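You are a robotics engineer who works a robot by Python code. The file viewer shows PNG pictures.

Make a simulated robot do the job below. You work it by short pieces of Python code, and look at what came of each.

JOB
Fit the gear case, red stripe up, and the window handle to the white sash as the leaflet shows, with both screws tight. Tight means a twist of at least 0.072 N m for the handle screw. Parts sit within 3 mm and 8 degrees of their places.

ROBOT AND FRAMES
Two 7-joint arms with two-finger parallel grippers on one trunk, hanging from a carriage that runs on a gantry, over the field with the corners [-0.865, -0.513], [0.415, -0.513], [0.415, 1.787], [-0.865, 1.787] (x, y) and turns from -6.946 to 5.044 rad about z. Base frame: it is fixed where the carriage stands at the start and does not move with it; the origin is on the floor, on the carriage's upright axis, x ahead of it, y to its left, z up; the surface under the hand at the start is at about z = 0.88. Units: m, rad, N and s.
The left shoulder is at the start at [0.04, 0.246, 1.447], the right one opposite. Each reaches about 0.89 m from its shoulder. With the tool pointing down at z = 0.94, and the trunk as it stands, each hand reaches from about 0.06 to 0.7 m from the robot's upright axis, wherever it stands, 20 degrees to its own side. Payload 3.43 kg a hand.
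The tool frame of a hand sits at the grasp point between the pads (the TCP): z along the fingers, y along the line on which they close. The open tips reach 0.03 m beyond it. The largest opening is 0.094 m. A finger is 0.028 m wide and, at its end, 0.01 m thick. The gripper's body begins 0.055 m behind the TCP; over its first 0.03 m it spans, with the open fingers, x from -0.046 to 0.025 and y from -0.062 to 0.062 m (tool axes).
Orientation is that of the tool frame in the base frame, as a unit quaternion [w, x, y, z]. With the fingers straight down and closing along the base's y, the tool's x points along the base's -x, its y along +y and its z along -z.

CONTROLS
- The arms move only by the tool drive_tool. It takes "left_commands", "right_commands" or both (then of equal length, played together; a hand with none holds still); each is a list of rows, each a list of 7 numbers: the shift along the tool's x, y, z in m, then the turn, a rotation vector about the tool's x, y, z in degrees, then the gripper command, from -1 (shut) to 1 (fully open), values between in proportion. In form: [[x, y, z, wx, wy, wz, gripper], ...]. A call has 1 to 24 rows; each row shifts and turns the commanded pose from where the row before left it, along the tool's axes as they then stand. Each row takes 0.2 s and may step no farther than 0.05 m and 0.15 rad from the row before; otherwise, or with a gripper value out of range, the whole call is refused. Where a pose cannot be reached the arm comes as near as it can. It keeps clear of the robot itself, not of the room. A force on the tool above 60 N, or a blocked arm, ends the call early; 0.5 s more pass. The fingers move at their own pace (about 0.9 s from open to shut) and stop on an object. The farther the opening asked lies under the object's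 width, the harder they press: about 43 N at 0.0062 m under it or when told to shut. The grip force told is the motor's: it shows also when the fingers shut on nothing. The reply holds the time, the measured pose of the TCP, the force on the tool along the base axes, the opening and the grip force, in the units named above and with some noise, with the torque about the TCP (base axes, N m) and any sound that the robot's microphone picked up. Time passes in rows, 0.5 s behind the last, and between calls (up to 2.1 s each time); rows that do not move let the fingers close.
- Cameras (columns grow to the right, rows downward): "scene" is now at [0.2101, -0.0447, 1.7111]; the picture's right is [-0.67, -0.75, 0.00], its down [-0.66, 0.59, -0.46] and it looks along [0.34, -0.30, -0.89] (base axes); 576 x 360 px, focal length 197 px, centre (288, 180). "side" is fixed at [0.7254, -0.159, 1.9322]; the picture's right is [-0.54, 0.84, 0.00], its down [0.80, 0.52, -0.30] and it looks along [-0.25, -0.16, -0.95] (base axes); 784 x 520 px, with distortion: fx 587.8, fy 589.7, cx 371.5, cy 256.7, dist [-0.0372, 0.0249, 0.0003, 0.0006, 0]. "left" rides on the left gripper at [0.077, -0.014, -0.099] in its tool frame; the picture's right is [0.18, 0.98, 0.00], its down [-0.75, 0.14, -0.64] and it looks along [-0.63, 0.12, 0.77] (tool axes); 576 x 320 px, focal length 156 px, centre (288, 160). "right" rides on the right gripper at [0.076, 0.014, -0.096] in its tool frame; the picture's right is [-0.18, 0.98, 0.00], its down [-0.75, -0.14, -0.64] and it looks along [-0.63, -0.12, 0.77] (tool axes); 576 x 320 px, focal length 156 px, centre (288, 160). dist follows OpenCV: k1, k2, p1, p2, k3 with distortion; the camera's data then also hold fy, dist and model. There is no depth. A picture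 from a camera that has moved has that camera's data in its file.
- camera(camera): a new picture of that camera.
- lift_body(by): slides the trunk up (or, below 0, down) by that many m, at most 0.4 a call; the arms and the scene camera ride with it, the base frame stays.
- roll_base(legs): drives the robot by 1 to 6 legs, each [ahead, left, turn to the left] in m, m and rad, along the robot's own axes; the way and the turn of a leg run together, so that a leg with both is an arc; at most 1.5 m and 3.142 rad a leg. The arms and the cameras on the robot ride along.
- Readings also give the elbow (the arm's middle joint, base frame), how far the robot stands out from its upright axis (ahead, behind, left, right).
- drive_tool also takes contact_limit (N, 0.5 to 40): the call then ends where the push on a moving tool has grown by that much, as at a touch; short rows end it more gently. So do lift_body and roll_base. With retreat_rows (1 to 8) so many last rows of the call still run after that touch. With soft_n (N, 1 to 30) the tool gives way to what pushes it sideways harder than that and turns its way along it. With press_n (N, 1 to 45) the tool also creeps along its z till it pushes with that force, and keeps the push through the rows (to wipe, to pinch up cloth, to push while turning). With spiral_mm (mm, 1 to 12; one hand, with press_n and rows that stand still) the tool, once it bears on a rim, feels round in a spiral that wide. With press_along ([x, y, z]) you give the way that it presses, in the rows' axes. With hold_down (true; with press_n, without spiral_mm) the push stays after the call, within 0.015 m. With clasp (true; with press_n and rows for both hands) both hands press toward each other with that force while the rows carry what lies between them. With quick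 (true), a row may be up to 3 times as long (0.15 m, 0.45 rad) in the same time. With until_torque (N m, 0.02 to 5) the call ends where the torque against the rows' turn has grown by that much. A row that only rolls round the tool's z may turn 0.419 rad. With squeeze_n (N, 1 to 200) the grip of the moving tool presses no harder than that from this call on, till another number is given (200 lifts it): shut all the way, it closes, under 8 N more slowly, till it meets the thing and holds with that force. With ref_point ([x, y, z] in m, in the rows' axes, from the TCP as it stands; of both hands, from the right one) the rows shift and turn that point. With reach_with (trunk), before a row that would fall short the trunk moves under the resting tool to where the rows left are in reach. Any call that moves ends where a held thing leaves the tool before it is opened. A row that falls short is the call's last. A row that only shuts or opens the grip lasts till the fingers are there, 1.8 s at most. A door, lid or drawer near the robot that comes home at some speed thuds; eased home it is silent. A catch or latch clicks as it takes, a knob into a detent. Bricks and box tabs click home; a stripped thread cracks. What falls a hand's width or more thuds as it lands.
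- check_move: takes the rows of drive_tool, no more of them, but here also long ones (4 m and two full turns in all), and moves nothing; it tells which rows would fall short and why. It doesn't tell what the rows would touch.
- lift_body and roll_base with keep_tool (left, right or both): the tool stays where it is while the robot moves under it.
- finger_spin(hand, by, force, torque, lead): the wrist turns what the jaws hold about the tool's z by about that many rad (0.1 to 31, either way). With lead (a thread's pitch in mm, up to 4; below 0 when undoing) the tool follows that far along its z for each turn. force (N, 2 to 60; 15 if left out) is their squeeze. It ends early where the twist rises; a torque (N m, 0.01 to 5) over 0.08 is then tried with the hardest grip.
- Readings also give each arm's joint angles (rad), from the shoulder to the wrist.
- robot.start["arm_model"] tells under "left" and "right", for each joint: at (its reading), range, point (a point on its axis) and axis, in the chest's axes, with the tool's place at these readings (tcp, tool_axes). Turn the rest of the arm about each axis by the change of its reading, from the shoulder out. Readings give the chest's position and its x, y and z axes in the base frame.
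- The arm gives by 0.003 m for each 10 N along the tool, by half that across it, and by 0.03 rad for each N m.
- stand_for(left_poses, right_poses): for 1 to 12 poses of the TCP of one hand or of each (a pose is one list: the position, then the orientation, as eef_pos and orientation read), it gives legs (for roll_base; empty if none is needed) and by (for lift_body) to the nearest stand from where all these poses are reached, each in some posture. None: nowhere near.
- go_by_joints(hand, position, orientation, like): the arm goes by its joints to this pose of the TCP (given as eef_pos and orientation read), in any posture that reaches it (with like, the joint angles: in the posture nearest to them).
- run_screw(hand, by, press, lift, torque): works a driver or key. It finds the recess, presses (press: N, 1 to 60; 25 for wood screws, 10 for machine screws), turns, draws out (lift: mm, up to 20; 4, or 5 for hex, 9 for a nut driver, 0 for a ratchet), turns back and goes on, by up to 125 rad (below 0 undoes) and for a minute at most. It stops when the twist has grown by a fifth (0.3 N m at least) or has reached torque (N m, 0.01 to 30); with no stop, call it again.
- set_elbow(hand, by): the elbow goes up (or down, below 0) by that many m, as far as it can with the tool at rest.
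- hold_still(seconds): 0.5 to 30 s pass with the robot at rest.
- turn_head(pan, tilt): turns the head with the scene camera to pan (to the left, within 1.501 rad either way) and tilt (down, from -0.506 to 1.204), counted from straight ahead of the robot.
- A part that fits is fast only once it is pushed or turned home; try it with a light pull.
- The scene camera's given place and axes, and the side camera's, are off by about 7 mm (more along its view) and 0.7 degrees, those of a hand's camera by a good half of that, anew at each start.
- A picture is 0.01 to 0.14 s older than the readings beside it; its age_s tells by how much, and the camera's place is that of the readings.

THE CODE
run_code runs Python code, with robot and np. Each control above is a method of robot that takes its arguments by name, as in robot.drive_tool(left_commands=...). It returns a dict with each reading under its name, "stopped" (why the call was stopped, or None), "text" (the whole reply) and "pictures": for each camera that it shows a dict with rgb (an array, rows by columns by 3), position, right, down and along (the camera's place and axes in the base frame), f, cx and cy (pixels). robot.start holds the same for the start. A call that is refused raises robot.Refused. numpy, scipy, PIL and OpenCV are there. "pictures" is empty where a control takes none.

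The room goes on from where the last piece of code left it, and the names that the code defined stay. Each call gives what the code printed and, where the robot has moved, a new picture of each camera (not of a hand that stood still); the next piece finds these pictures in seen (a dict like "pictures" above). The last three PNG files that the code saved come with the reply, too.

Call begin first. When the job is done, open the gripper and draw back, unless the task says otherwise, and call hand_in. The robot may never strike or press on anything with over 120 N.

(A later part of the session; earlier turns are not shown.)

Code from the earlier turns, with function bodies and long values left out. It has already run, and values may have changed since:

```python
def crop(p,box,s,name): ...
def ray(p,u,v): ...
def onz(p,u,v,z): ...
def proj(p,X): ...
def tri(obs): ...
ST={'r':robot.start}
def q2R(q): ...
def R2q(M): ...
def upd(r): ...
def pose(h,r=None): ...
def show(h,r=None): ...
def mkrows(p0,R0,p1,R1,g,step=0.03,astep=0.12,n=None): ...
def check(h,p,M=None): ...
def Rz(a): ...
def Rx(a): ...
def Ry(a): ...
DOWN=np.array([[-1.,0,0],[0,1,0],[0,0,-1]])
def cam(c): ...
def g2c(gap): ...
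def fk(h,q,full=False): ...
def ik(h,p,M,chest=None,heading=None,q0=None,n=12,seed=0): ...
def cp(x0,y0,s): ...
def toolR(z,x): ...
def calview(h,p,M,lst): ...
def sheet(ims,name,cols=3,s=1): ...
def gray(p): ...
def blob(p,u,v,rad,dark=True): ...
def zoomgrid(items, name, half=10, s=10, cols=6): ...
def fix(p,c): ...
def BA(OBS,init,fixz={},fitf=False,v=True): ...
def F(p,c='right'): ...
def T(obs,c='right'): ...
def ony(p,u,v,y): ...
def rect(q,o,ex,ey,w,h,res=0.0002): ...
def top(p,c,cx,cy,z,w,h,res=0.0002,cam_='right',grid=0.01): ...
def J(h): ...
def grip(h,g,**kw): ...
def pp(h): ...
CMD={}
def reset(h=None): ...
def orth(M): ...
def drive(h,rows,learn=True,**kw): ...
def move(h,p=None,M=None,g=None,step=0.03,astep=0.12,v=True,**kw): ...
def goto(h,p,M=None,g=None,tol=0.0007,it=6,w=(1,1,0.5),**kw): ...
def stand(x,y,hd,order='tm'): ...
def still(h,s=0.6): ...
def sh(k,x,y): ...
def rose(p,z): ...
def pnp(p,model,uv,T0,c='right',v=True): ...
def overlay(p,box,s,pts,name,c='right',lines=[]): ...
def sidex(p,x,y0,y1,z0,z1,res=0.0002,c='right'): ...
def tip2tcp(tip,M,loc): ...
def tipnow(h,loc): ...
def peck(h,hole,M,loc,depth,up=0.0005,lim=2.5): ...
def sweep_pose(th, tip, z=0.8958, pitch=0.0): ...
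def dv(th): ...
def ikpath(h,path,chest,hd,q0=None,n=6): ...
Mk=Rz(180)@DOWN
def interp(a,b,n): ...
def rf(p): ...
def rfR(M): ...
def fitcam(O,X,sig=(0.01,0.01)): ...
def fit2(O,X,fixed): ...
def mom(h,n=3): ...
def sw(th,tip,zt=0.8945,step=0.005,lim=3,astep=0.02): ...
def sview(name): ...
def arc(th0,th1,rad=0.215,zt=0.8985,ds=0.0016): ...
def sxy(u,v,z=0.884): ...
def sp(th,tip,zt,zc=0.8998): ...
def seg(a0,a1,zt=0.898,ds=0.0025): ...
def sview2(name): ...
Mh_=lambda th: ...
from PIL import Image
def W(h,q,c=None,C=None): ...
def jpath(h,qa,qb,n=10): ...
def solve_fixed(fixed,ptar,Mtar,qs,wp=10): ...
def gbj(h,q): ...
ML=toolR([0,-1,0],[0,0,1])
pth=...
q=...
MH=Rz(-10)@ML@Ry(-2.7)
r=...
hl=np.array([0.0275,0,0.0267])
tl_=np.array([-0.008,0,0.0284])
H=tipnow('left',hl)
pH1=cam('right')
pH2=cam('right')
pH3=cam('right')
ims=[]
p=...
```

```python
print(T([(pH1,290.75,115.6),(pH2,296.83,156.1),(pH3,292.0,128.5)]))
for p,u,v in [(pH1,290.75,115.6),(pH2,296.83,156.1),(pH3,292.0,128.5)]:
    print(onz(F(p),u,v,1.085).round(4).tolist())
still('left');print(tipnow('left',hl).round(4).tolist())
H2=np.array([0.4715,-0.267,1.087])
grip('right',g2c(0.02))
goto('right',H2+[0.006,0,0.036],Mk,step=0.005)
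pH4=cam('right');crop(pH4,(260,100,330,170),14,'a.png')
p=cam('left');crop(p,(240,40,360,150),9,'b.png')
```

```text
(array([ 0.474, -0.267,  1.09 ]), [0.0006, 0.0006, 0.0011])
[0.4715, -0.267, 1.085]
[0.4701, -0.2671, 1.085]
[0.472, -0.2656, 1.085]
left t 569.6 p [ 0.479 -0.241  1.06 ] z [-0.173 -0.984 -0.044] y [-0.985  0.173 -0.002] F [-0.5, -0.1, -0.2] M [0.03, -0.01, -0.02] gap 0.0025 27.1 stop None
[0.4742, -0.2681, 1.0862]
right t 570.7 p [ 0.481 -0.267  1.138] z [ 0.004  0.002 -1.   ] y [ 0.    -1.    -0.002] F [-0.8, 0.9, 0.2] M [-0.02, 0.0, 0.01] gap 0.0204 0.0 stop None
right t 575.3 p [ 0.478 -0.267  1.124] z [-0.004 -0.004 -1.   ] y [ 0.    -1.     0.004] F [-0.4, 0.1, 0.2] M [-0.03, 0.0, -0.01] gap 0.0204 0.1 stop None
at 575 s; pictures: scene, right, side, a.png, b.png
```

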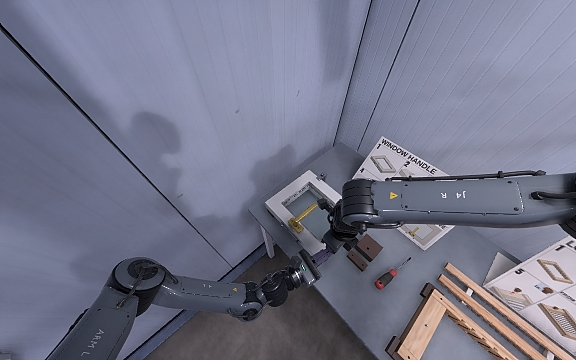

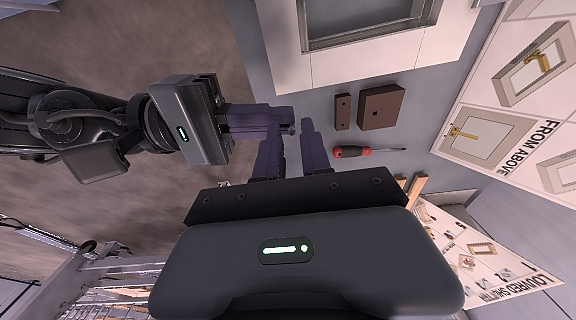

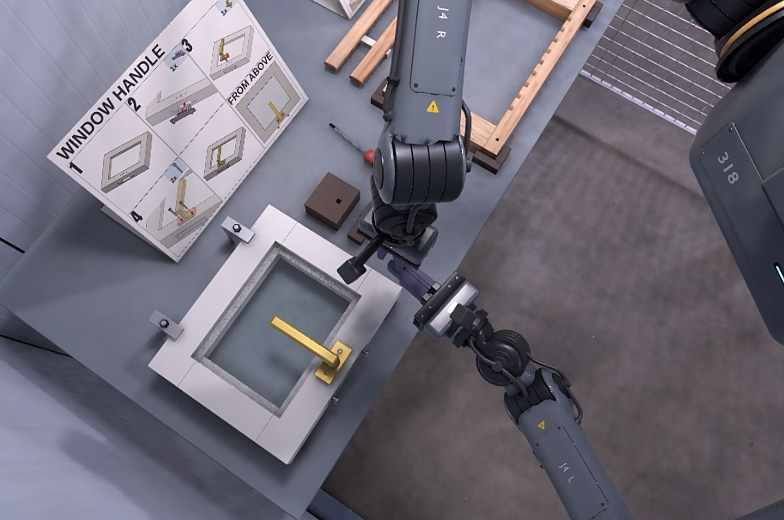

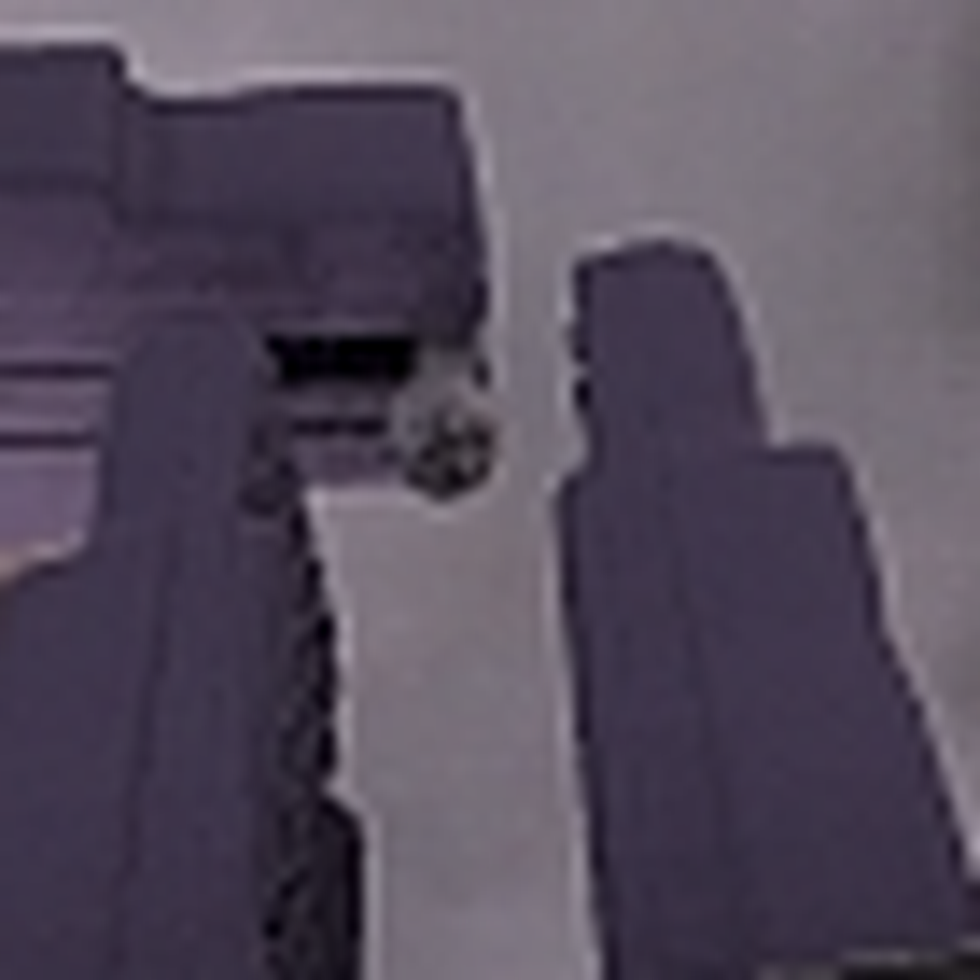

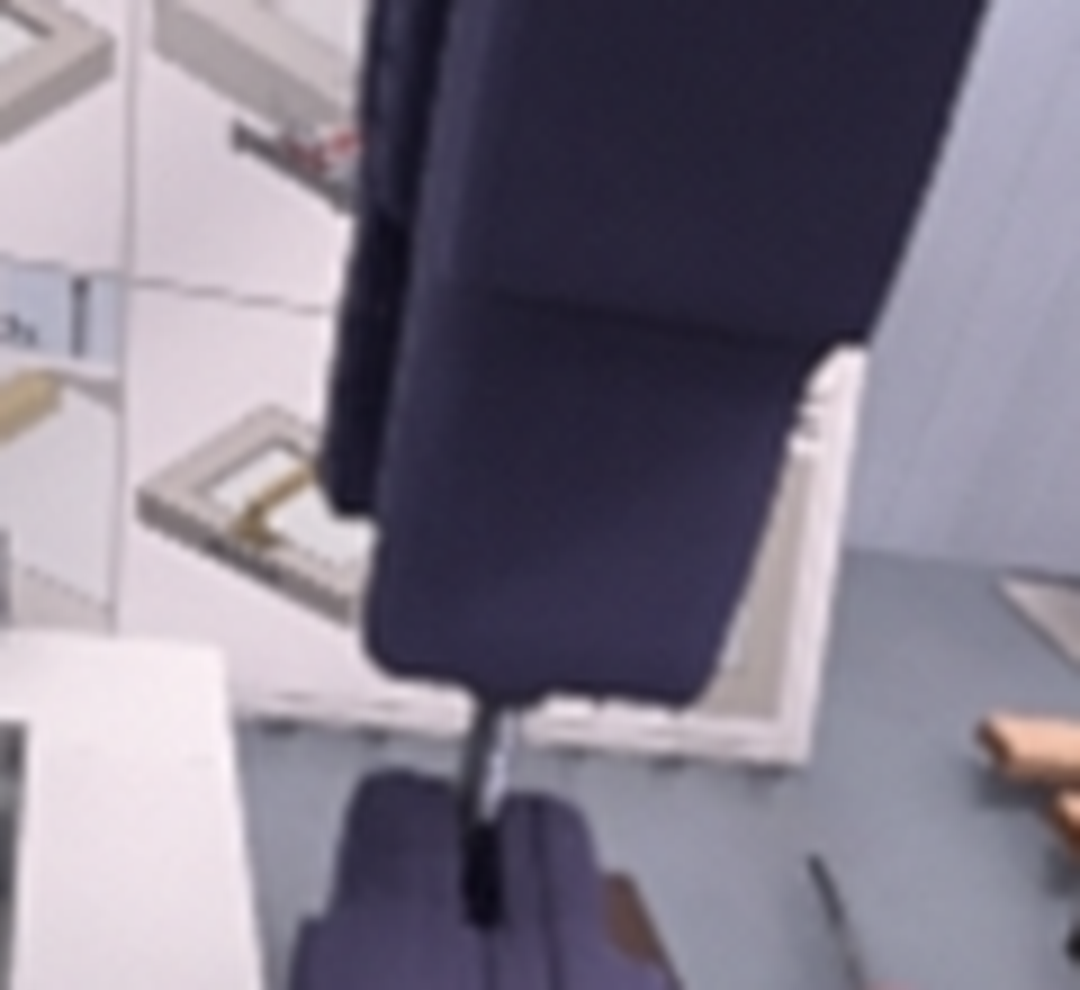

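```python
pl=cam('left')
t,M=pose('right')
pts=[t+M@np.array([sx*0.0115,sy,0.031]) for sx in (-1,1) for sy in (-0.0102,-0.018,0.0102)]+[t+M@np.array([sx*0.014,-0.025,0.005]) for sx in (-1,1)]+[tipnow('left',hl),tipnow('left',np.array([0.011,0,0.0275]))]
overlay(pl,(260,60,350,150),11,pts,'b.png',c='left')
u,v=260+445/14,100+445/14
for z in (1.085,1.087,1.089): print(onz(F(pH4),u,v,z).round(4).tolist())
print(t.round(4).tolist())
```

```text
[0.4732, -0.2672, 1.085]
[0.4744, -0.2674, 1.087]
[0.4755, -0.2675, 1.089]
[0.4778, -0.2674, 1.1237]
at 575 s; pictures: b.png
```

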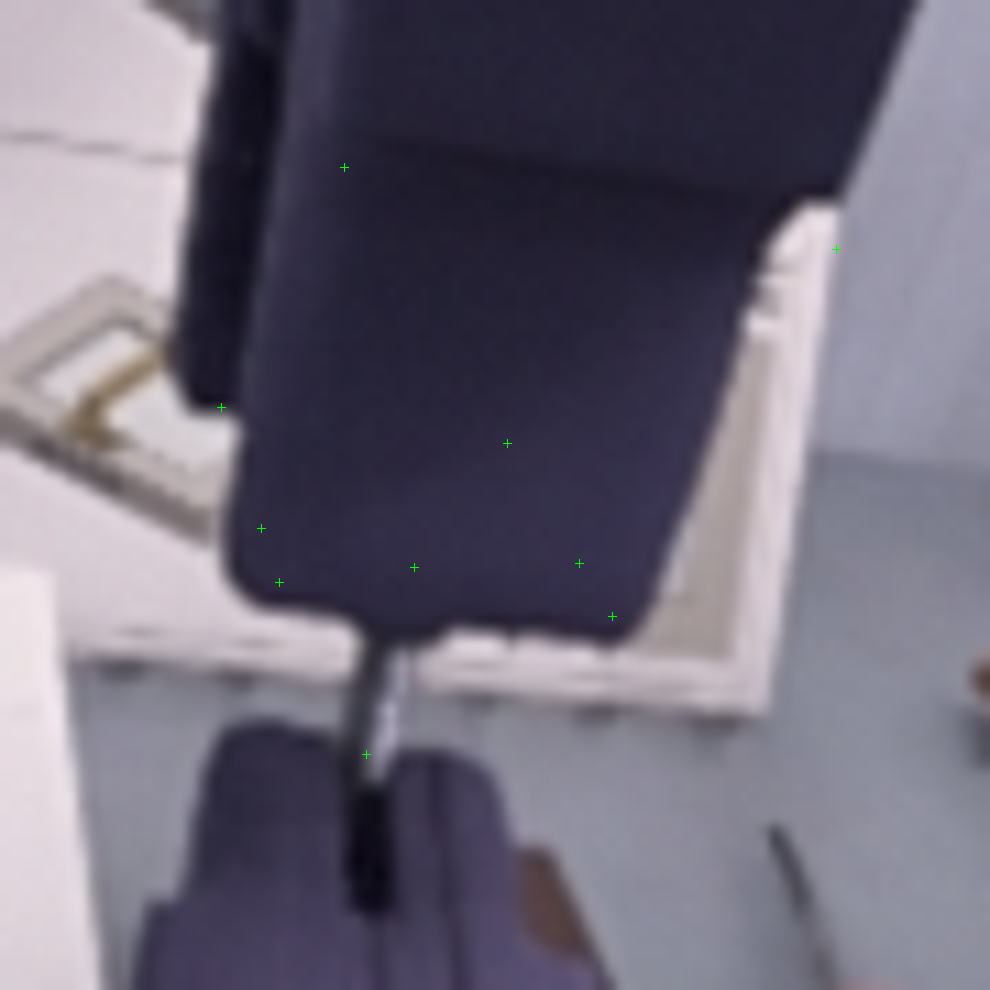

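```python
goto('right',[0.480,-0.2674,1.1085],Mk,step=0.003,contact_limit=3,tol=0.0006,w=(0.7,1,0.7))
p=cam('right');crop(p,(260,100,330,170),14,'a.png')
print(pose('right')[0].round(4).tolist())
p=cam('left');crop(p,(240,40,360,150),9,'b.png')
```

```text
right t 579.4 p [ 0.48  -0.267  1.109] z [ 0.002 -0.    -1.   ] y [-0.002 -1.    -0.   ] F [-0.4, 0.9, -0.7] M [-0.03, 0.02, 0.01] gap 0.0204 0.1 stop None
[0.4805, -0.2674, 1.109]
at 579 s; pictures: scene, right, side, a.png, b.png
```

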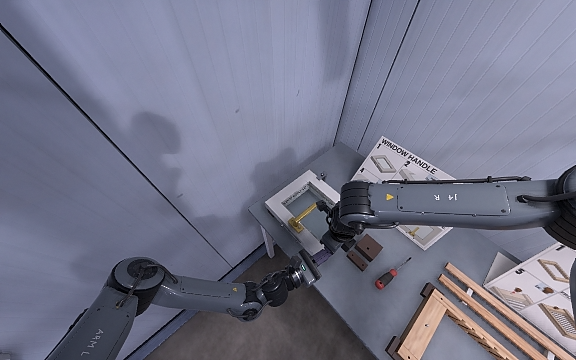

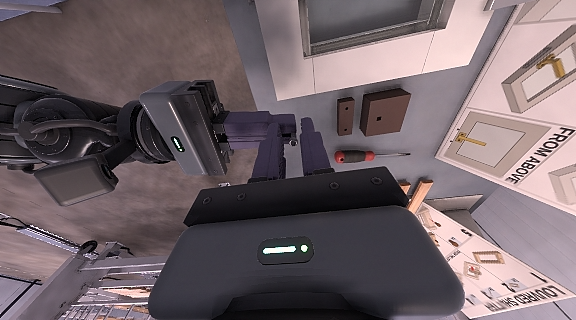

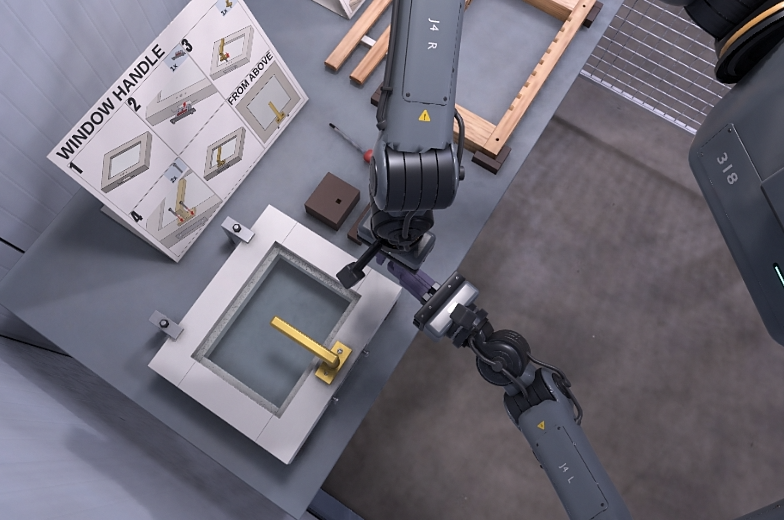

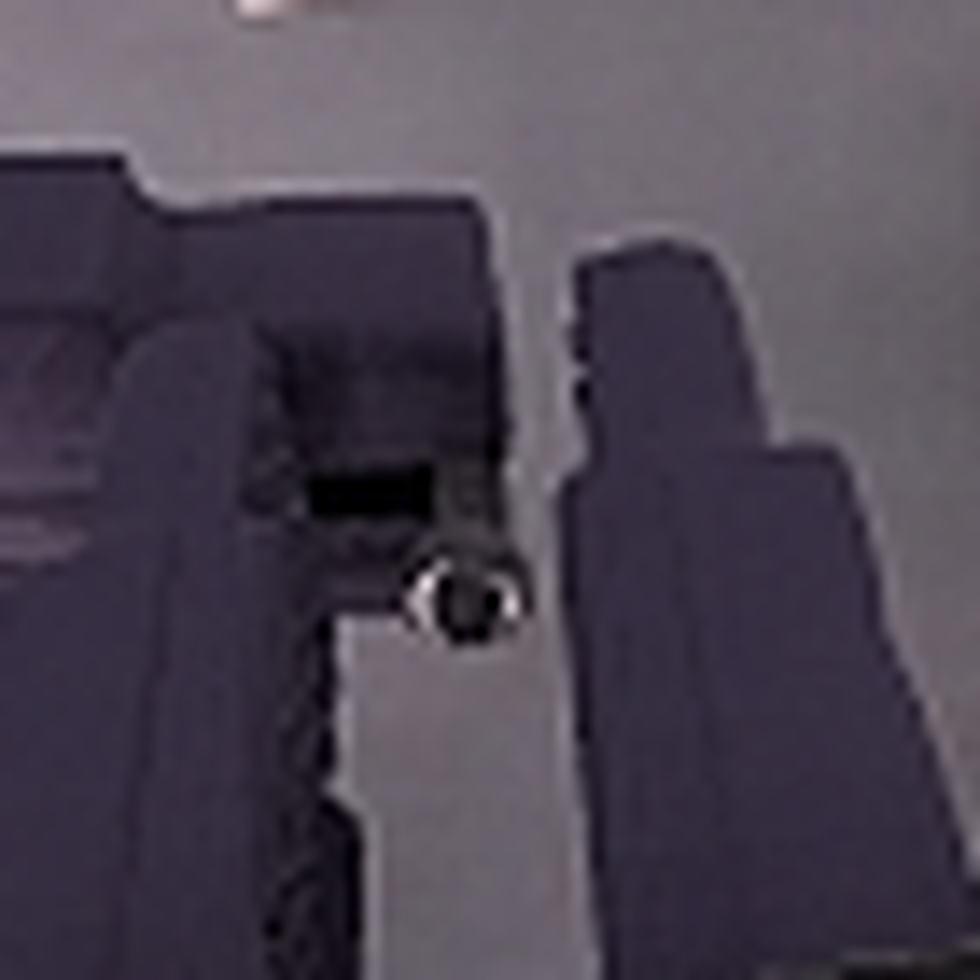

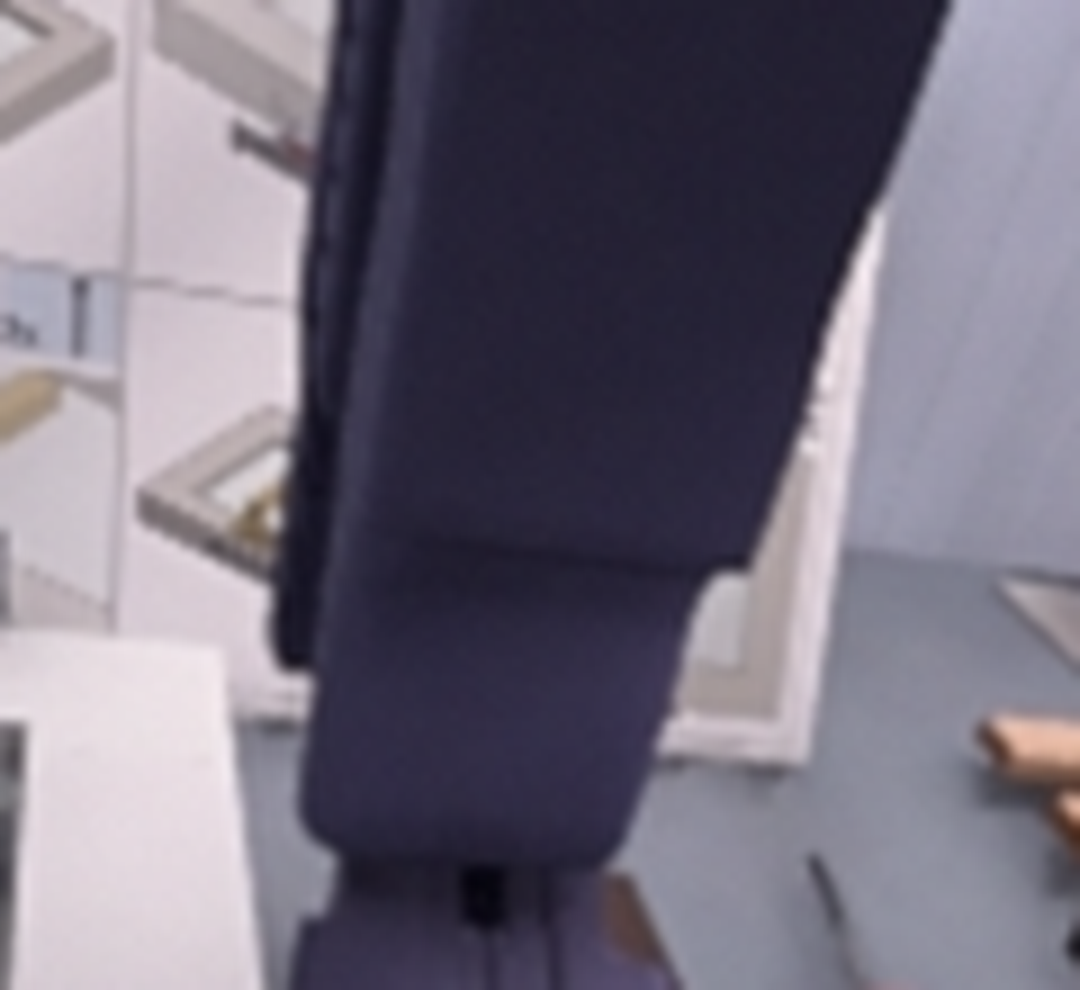

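```python
p=cam('right');t,M=pose('right')
for z in (1.084,1.086,1.088):
    X=onz(F(p),293.4,142.7,z);print(X.round(4).tolist(),(M.T@(X-t)).round(4).tolist())
grip('right',-1,squeeze_n=30);still('right');show('left')
p=cam('right');crop(p,(260,100,330,170),14,'a.png')
```

```text
[0.4713, -0.2674, 1.084] [-0.0092, 0.0, 0.025]
[0.4726, -0.2676, 1.086] [-0.0079, 0.0002, 0.023]
[0.474, -0.2678, 1.088] [-0.0066, 0.0004, 0.021]
right t 581.2 p [ 0.481 -0.268  1.109] z [ 0.002 -0.    -1.   ] y [-0.004 -1.    -0.   ] F [-0.4, 0.9, 0.3] M [0.03, -0.01, 0.02] gap 0.0082 23.3 stop None
right t 581.8 p [ 0.481 -0.268  1.109] z [ 0.002 -0.    -1.   ] y [-0.004 -1.    -0.   ] F [0.6, 0.1, 0.2] M [0.02, 0.03, -0.02] gap 0.0083 23.9 stop None
left t 581.8 p [ 0.479 -0.241  1.06 ] z [-0.171 -0.984 -0.046] y [-0.985  0.171 -0.002] F [0.0, -0.4, 0.5] M [0.01, 0.0, -0.02] gap 0.0025 26.3 stop None
at 582 s; pictures: scene, right, side, a.png
```

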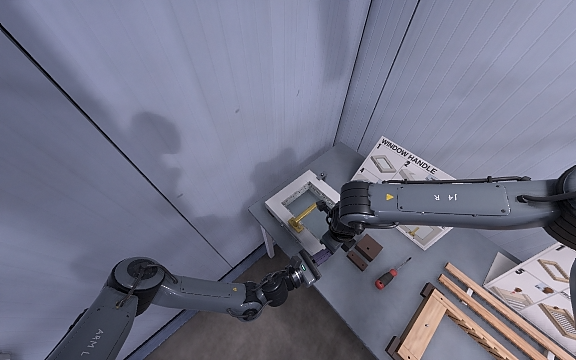

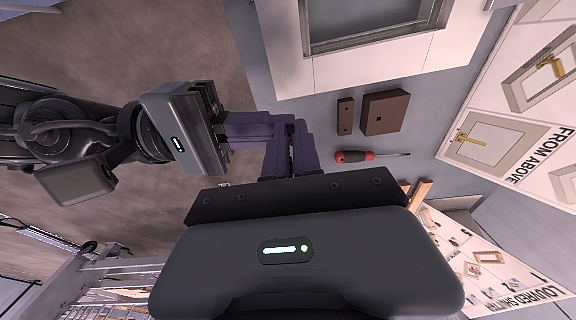

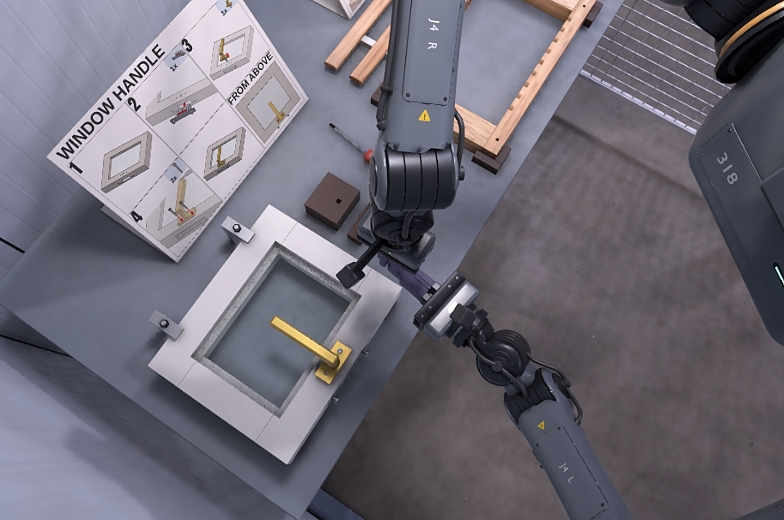

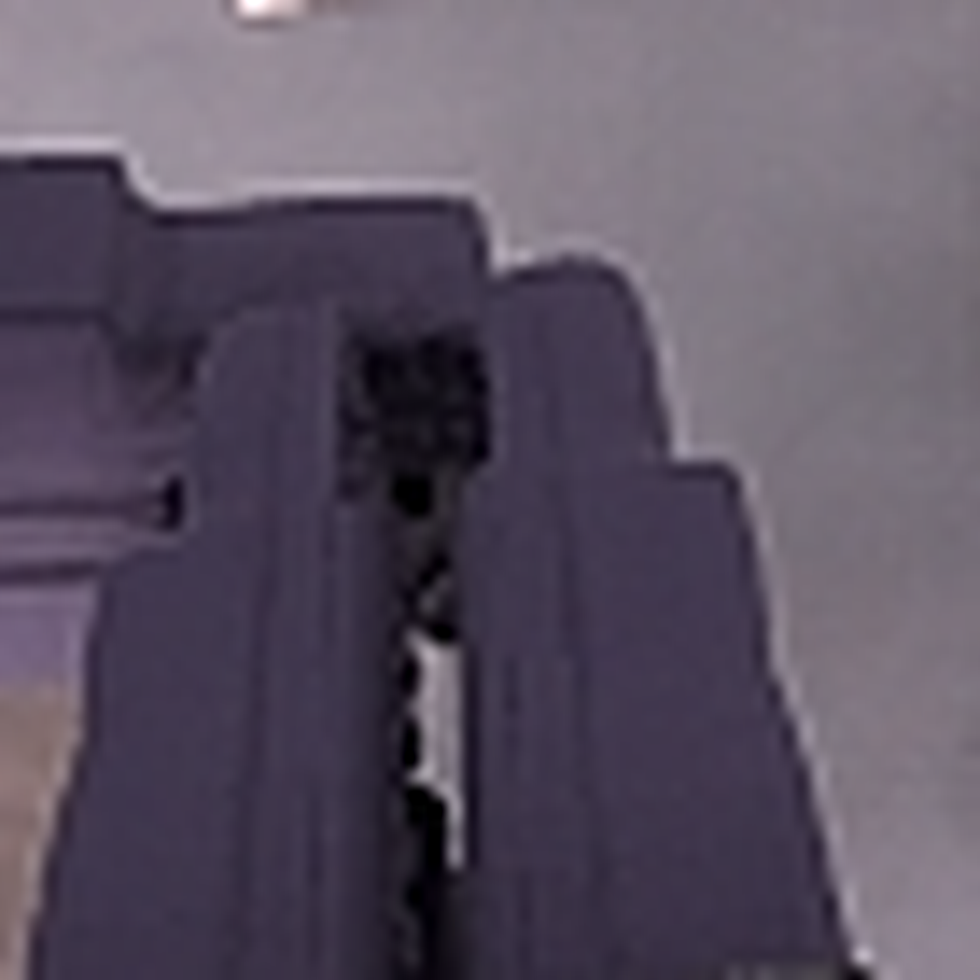

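```python
grip('left',g2c(0.025),squeeze_n=200);show('right')
pc,Mc,_=CMD['left']
move('left',pc-Mc[:,2]*0.015+[0,0,-0.004],step=0.005)
move('left',pc-Mc[:,2]*0.03+[0,0,-0.04],step=0.015)
pR=cam('right');crop(pR,(260,90,330,160),14,'a.png')
pLa=cam('left');crop(pLa,(250,30,350,130),10,'b.png');show('right')
```

```text
left t 582.8 p [ 0.479 -0.241  1.06 ] z [-0.171 -0.984 -0.046] y [-0.985  0.171 -0.002] F [-1.0, 0.8, -0.1] M [0.03, 0.01, 0.01] gap 0.0246 0.1 stop None
right t 582.8 p [ 0.481 -0.268  1.109] z [ 0.002 -0.    -1.   ] y [-0.002 -1.    -0.   ] F [-0.1, 0.4, -0.3] M [0.03, -0.01, 0.01] gap 0.0083 23.9 stop None
left t 584.1 p [ 0.481 -0.225  1.058] z [-0.171 -0.984 -0.046] y [-0.985  0.171 -0.002] F [-0.4, 0.1, 0.1] M [-0.03, 0.0, 0.0] gap 0.0246 0.1 stop None
left t 585.2 p [ 0.485 -0.212  1.021] z [-0.173 -0.984 -0.048] y [-0.985  0.173 -0.002] F [0.3, 0.3, 0.0] M [0.0, -0.03, -0.02] gap 0.0246 0.0 stop None
right t 585.2 p [ 0.481 -0.268  1.109] z [ 0.002 -0.    -1.   ] y [-0.004 -1.    -0.   ] F [-0.7, 0.1, -0.3] M [-0.02, 0.0, -0.02] gap 0.0083 24.1 stop None
at 585 s; pictures: scene, left, side, a.png, b.png
```

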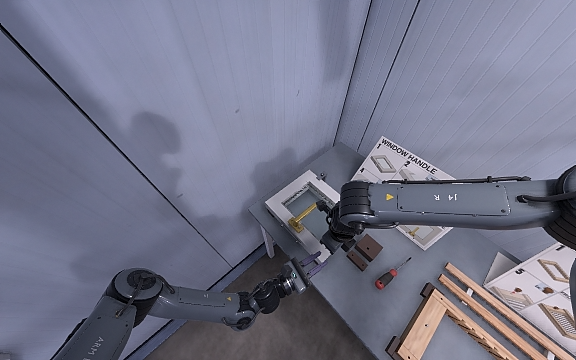

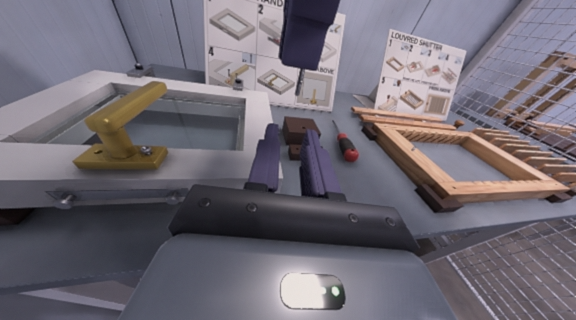

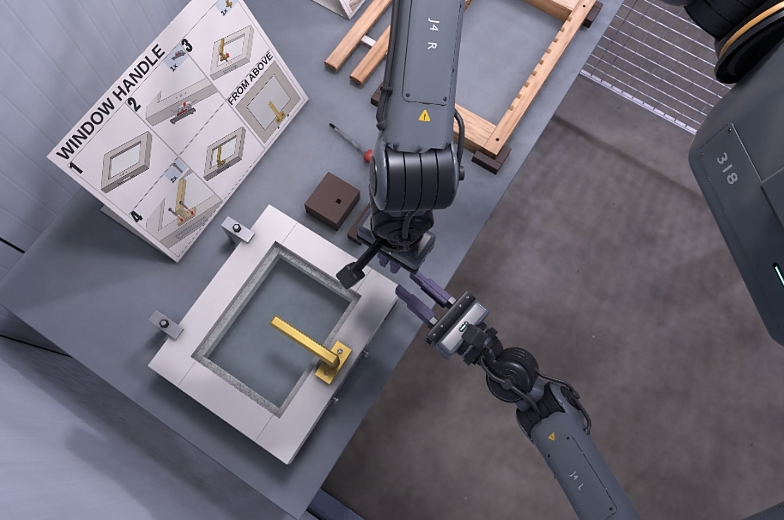

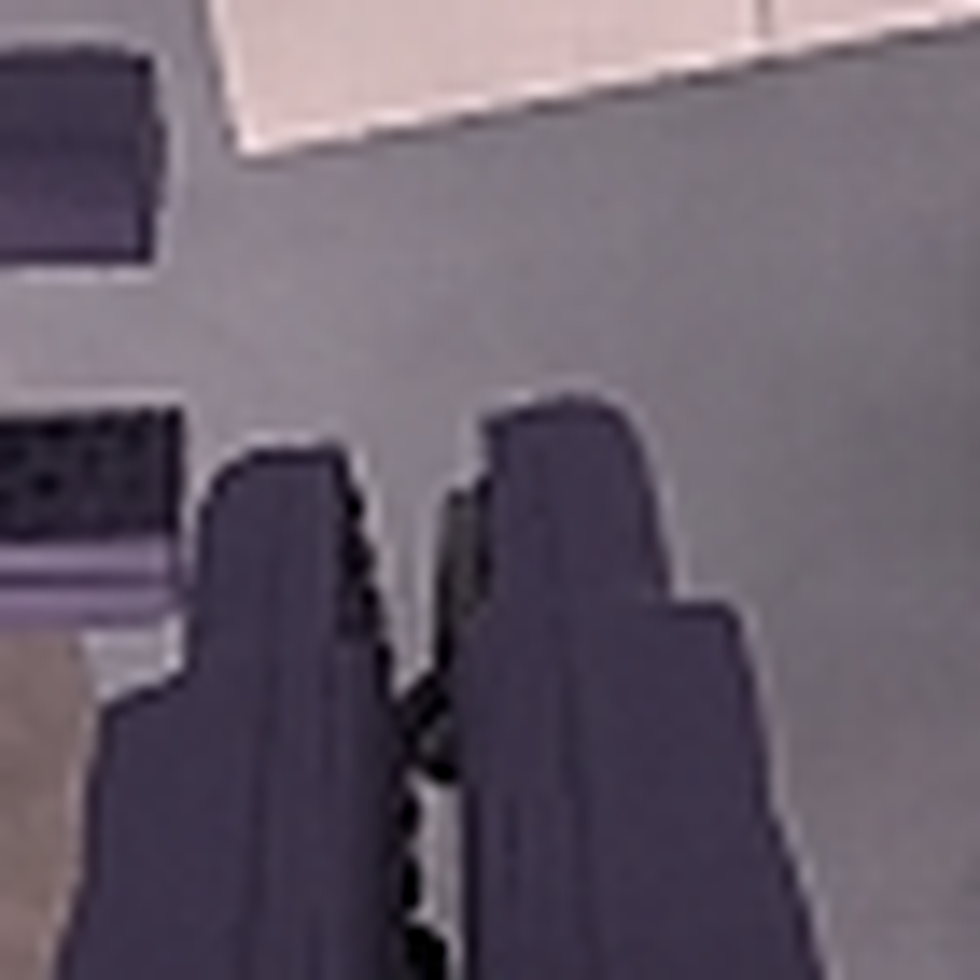

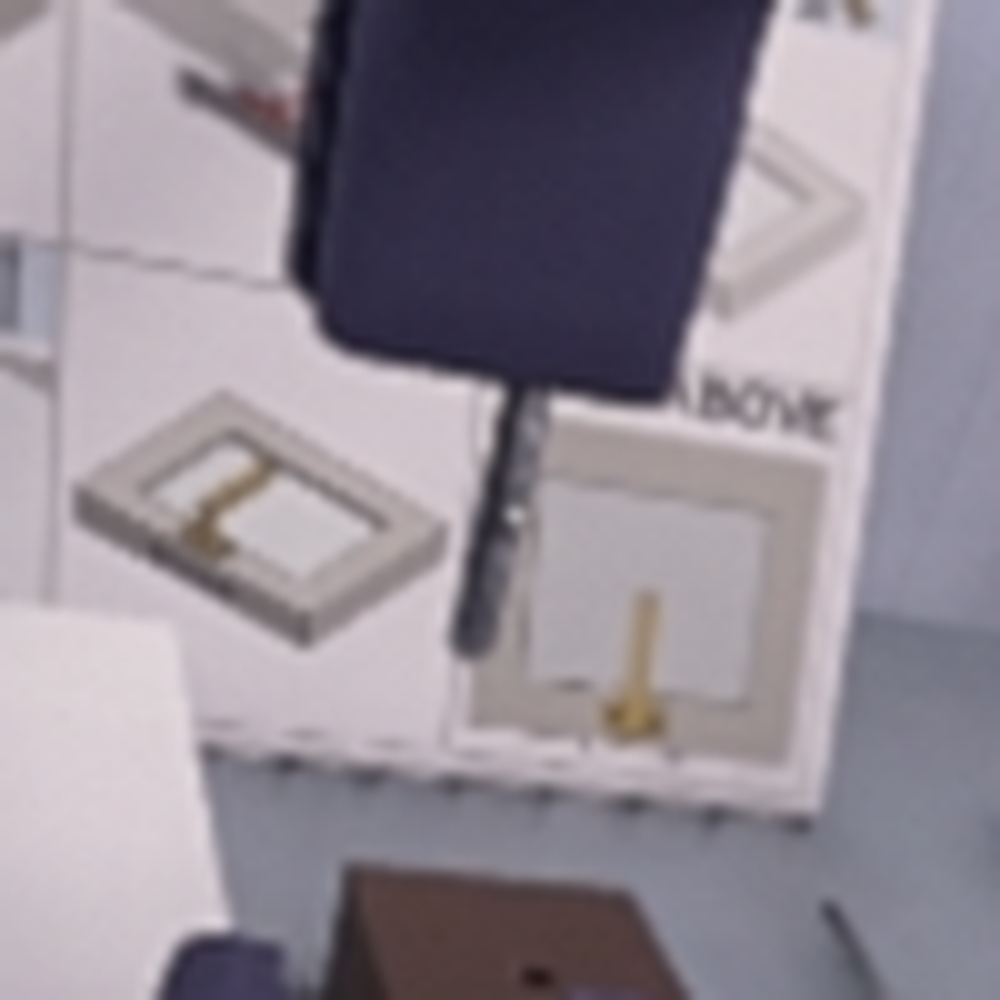

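```python
t,M=pose('right')
qL=F(pLa,'left')
def tl2(X): return (M.T@(X-t)).round(4).tolist()
for nm,u,v in [('top',250+528/10,30+400/10),('tip',250+470/10,30+655/10),('fl',250+325/10,30+345/10),('fr',250+672/10,30+398/10)]:
    yy=t[1] if nm in('top','tip') else t[1]+0.013
    print(nm,tl2(ony(qL,u,v,yy)))
pts=[t+M@np.array([-0.0075,s*0.0025,z]) for s in(-1,1) for z in (0.035,0.0575)]+[t+M@np.array([-0.005,0,0.0575])]
overlay(pR,(275,110,315,150),24,pts,'a.png')
# second left view, from the side
pc,Mc,_=CMD['left']
Mv=Rz(-55)@ML
tipw=t+M@np.array([-0.0075,0,0.0575])
move('left',pc-Mc[:,2]*0.02,v=False)
move('left',tipw-Mv[:,2]*0.075+[0,0,-0.02],Mv);J('left')
pLb=cam('left');crop(pLb,(250,30,350,130),10,'b.png')
```

```text
top [-0.0065, 0.0, 0.0373]
tip [-0.0066, 0.0, 0.0594]
fl [0.014, -0.0131, 0.0337]
fr [-0.0143, -0.0129, 0.0328]
left t 587.9 p [ 0.534 -0.226  1.033] z [-0.818 -0.575  0.   ] y [-0.575  0.818  0.   ] F [-0.2, 1.4, 0.8] M [0.0, 0.05, 0.0] gap 0.0246 0.0 stop None
left [ 1.04  0.27 -2.11  1.04  0.64  0.93 -1.8 ] elbow [0.6923, 0.1516, 1.2554] []
at 588 s; pictures: scene, left, side, a.png, b.png
```

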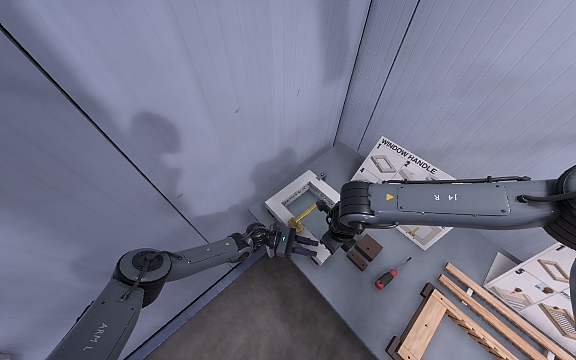

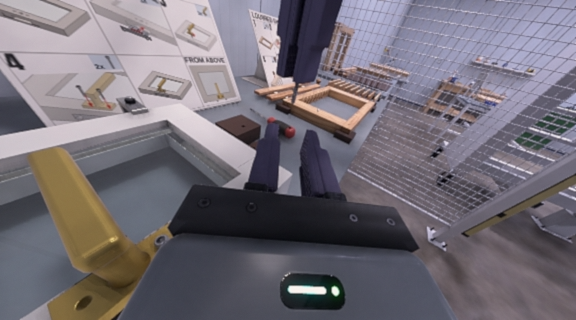

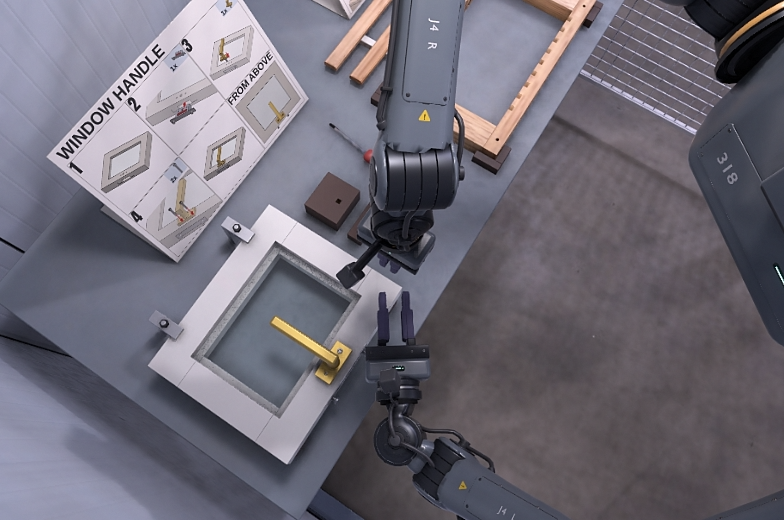

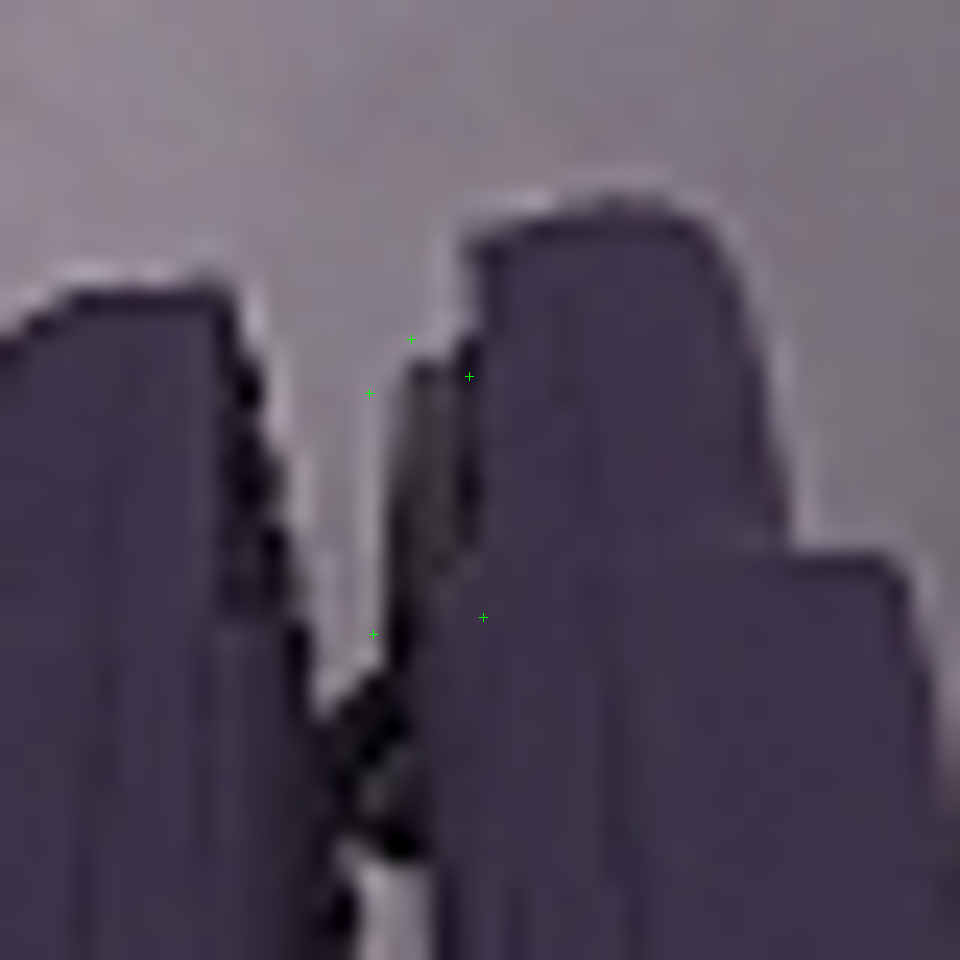

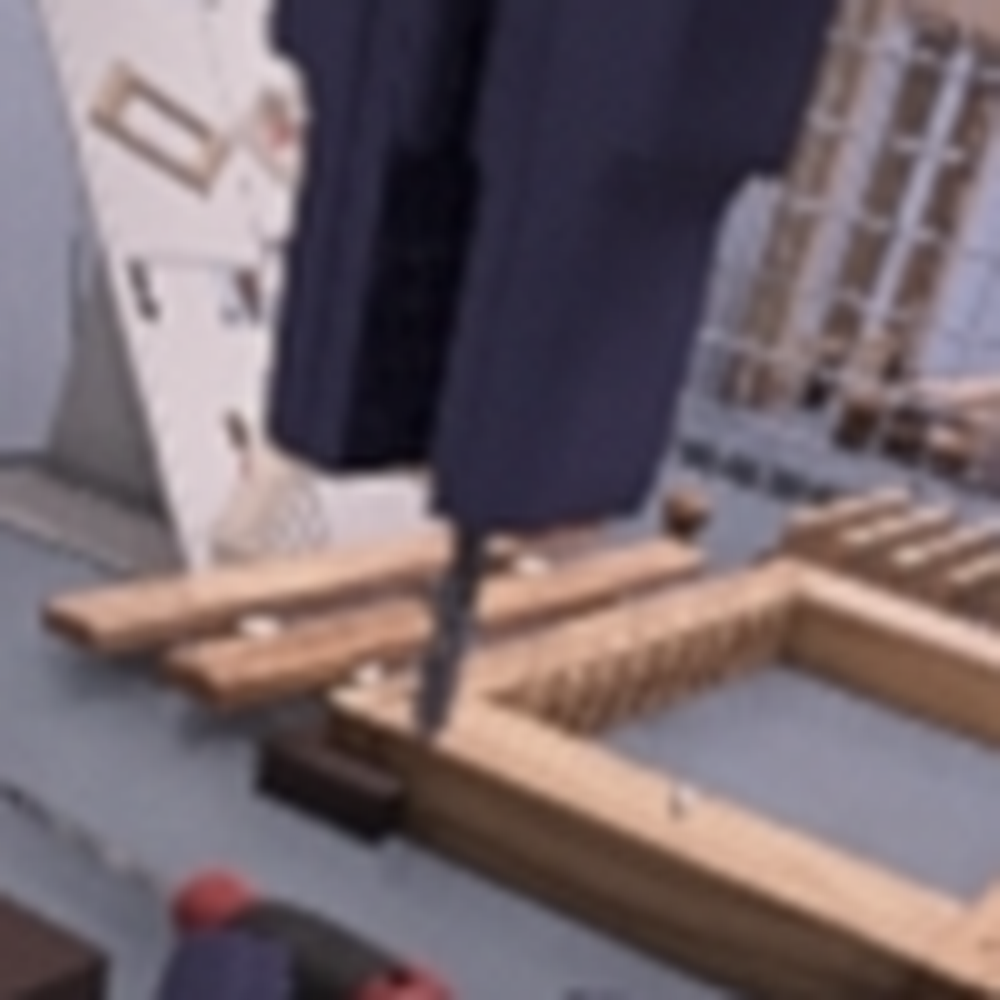

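```python
qb_=F(pLb,'left')
def onx(q,u,v,x):
    a=onz(q,u,v,1.0);c=np.array(q['position']);d=a-c;return c+d*(x-c[0])/d[0]
for nm,u,v in [('top',250+468/10,30+545/10),('tip',250+430/10,30+730/10)]:
    print(nm,tl2(onx(qb_,u,v,t[0]-0.0066)))
print(tl2(T([(pLa,297.0,95.5),(pLb,293.0,103.0)],'left')[0]))
loc2=np.array([-0.0068,0.0005,0.0575])
move('left',[0.56,-0.10,1.08],Rz(-25)@ML);J('left')
MB=Rx(3.5)@Mk
HB=np.array([0.6664,-0.2697,0.9703])
for ch,hd in [([0.248,0.134,1.441],-42.2),([0.27,0.10,1.42],-30)]:
    print(ik('right',tip2tcp(HB+[0,0,-0.023],MB,loc2),MB,chest=ch,heading=hd,q0=[1.5,0.2,-2,1.2,-1.1,0.1,-1.1],n=1))
    print(ik('left',[0.66,-0.15,1.0],Rz(-5)@ML,chest=ch,heading=hd,q0=ST['r']['left_joint angles'],n=1))
```

```text
top [-0.0067, 0.0006, 0.039]
tip [-0.0067, 0.0004, 0.0582]
[-0.0068, 0.0003, 0.0588]
left t 589.4 p [ 0.56 -0.1   1.08] z [-0.424 -0.905  0.003] y [-0.905  0.424  0.   ] F [-0.2, 0.3, -0.1] M [0.04, -0.02, -0.01] gap 0.0246 0.0 stop None
left [ 1.05  0.8  -2.17  1.83  0.69  0.35 -2.18] elbow [0.75, 0.3189, 1.2997] []
[(np.float64(0.24622138240507452), array([ 1.422, -0.155, -2.125,  0.634, -1.107,  0.383, -1.398]), array([ 0.406, -0.235,  1.376]))]
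[(np.float64(0.7711508116749468), array([ 0.586,  0.685, -1.576,  1.448,  0.572,  0.352, -2.231]), array([0.686, 0.326, 1.206]))]
[(np.float64(0.36661401761075685), array([ 1.523,  0.327, -1.999,  1.322, -1.099,  0.115, -1.073]), array([ 0.425, -0.369,  1.391]))]
[(np.float64(0.7281836322218425), array([ 0.683,  0.596, -1.658,  1.5  ,  0.446,  0.356, -2.274]), array([0.671, 0.343, 1.187]))]
at 589 s; pictures: scene, left, side
```

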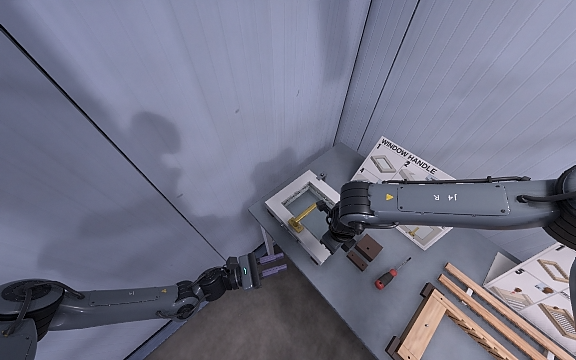

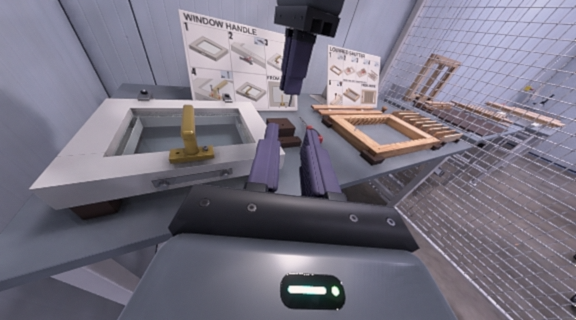

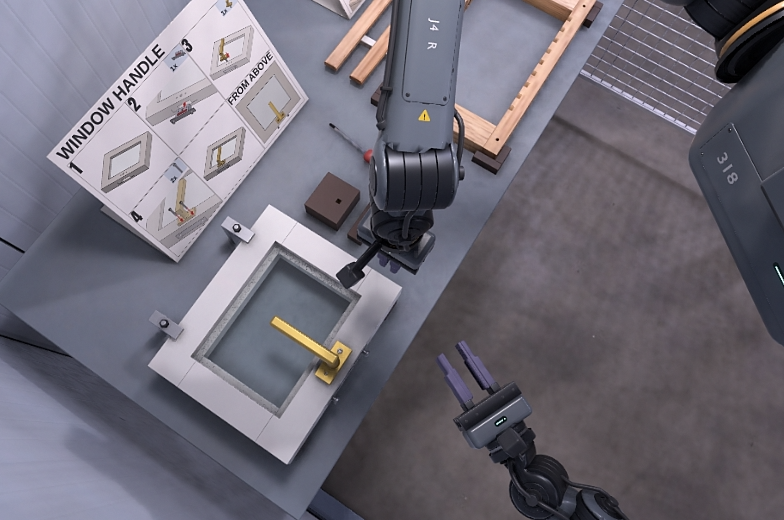

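```python
stand(0.26,0.10,np.radians(-30));show('right');show('left')
move('right',tip2tcp(HB+[0,0,0.07],Mk,loc2),Mk);J('right')
move('left',[0.666,-0.15,1.02],ML,g=1);J('left')
move('left',[0.666,-0.205,0.995],ML,contact_limit=4);J('left')
pB0=cam('right')
move('right',tip2tcp(HB+[0.012,0,0.012],MB,loc2),MB,step=0.01,contact_limit=3)
pB1=cam('right');pl=cam('left')
crop(pB1,(260,90,330,160),14,'a.png');crop(pl,(240,70,350,160),9,'b.png')
```

```text
stand [0.2601, 0.1002, -0.522] None [0.2602, 0.1021, 1.441]
right t 591.3 p [ 0.57  -0.244  1.107] z [ 0.004  0.002 -1.   ] y [ 0.209 -0.978 -0.002] F [0.2, -1.1, 0.0] M [-0.01, -0.01, -0.01] gap 0.0083 23.9 stop None
left t 591.3 p [ 0.614 -0.063  1.078] z [-0.227 -0.974  0.003] y [-0.974  0.227  0.001] F [0.9, -0.1, 0.3] M [0.03, 0.0, 0.01] gap 0.0246 0.1 stop None
right t 592.5 p [ 0.673 -0.267  1.099] z [-0.002  0.004 -1.   ] y [ 0.002 -1.    -0.004] F [-0.7, 0.3, -0.6] M [-0.01, 0.03, -0.02] gap 0.0083 23.7 stop None
right [ 1.78  0.26 -2.18  1.44 -1.04  0.28 -0.9 ] elbow [0.4284, -0.3492, 1.4926] []
left t 593.9 p [ 0.666 -0.149  1.021] z [ 0.005 -1.     0.007] y [-1.    -0.005  0.001] F [0.9, -0.2, 0.3] M [0.0, 0.02, 0.0] gap 0.0937 0.0 stop None
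left [ 0.86  0.53 -1.98  1.45  0.77  0.2  -2.09] elbow [0.6842, 0.31, 1.2332] []
left t 596.9 p [ 0.666 -0.207  0.997] z [ 0.002 -1.    -0.004] y [-1.    -0.002 -0.002] F [-0.1, 0.4, 0.5] M [0.01, 0.0, 0.05] gap 0.0937 0.1 stop None
left [ 0.83  0.35 -1.96  1.22  0.75  0.21 -2.02] elbow [0.6637, 0.2541, 1.2114] []
right t 599.6 p [ 0.684 -0.272  1.04 ] z [-0.     0.062 -0.998] y [ 0.002 -0.998 -0.062] F [0.5, 0.1, -0.4] M [-0.02, 0.01, 0.02] gap 0.0083 24.2 stop None
at 600 s; pictures: scene, right, left, side, a.png, b.png
```

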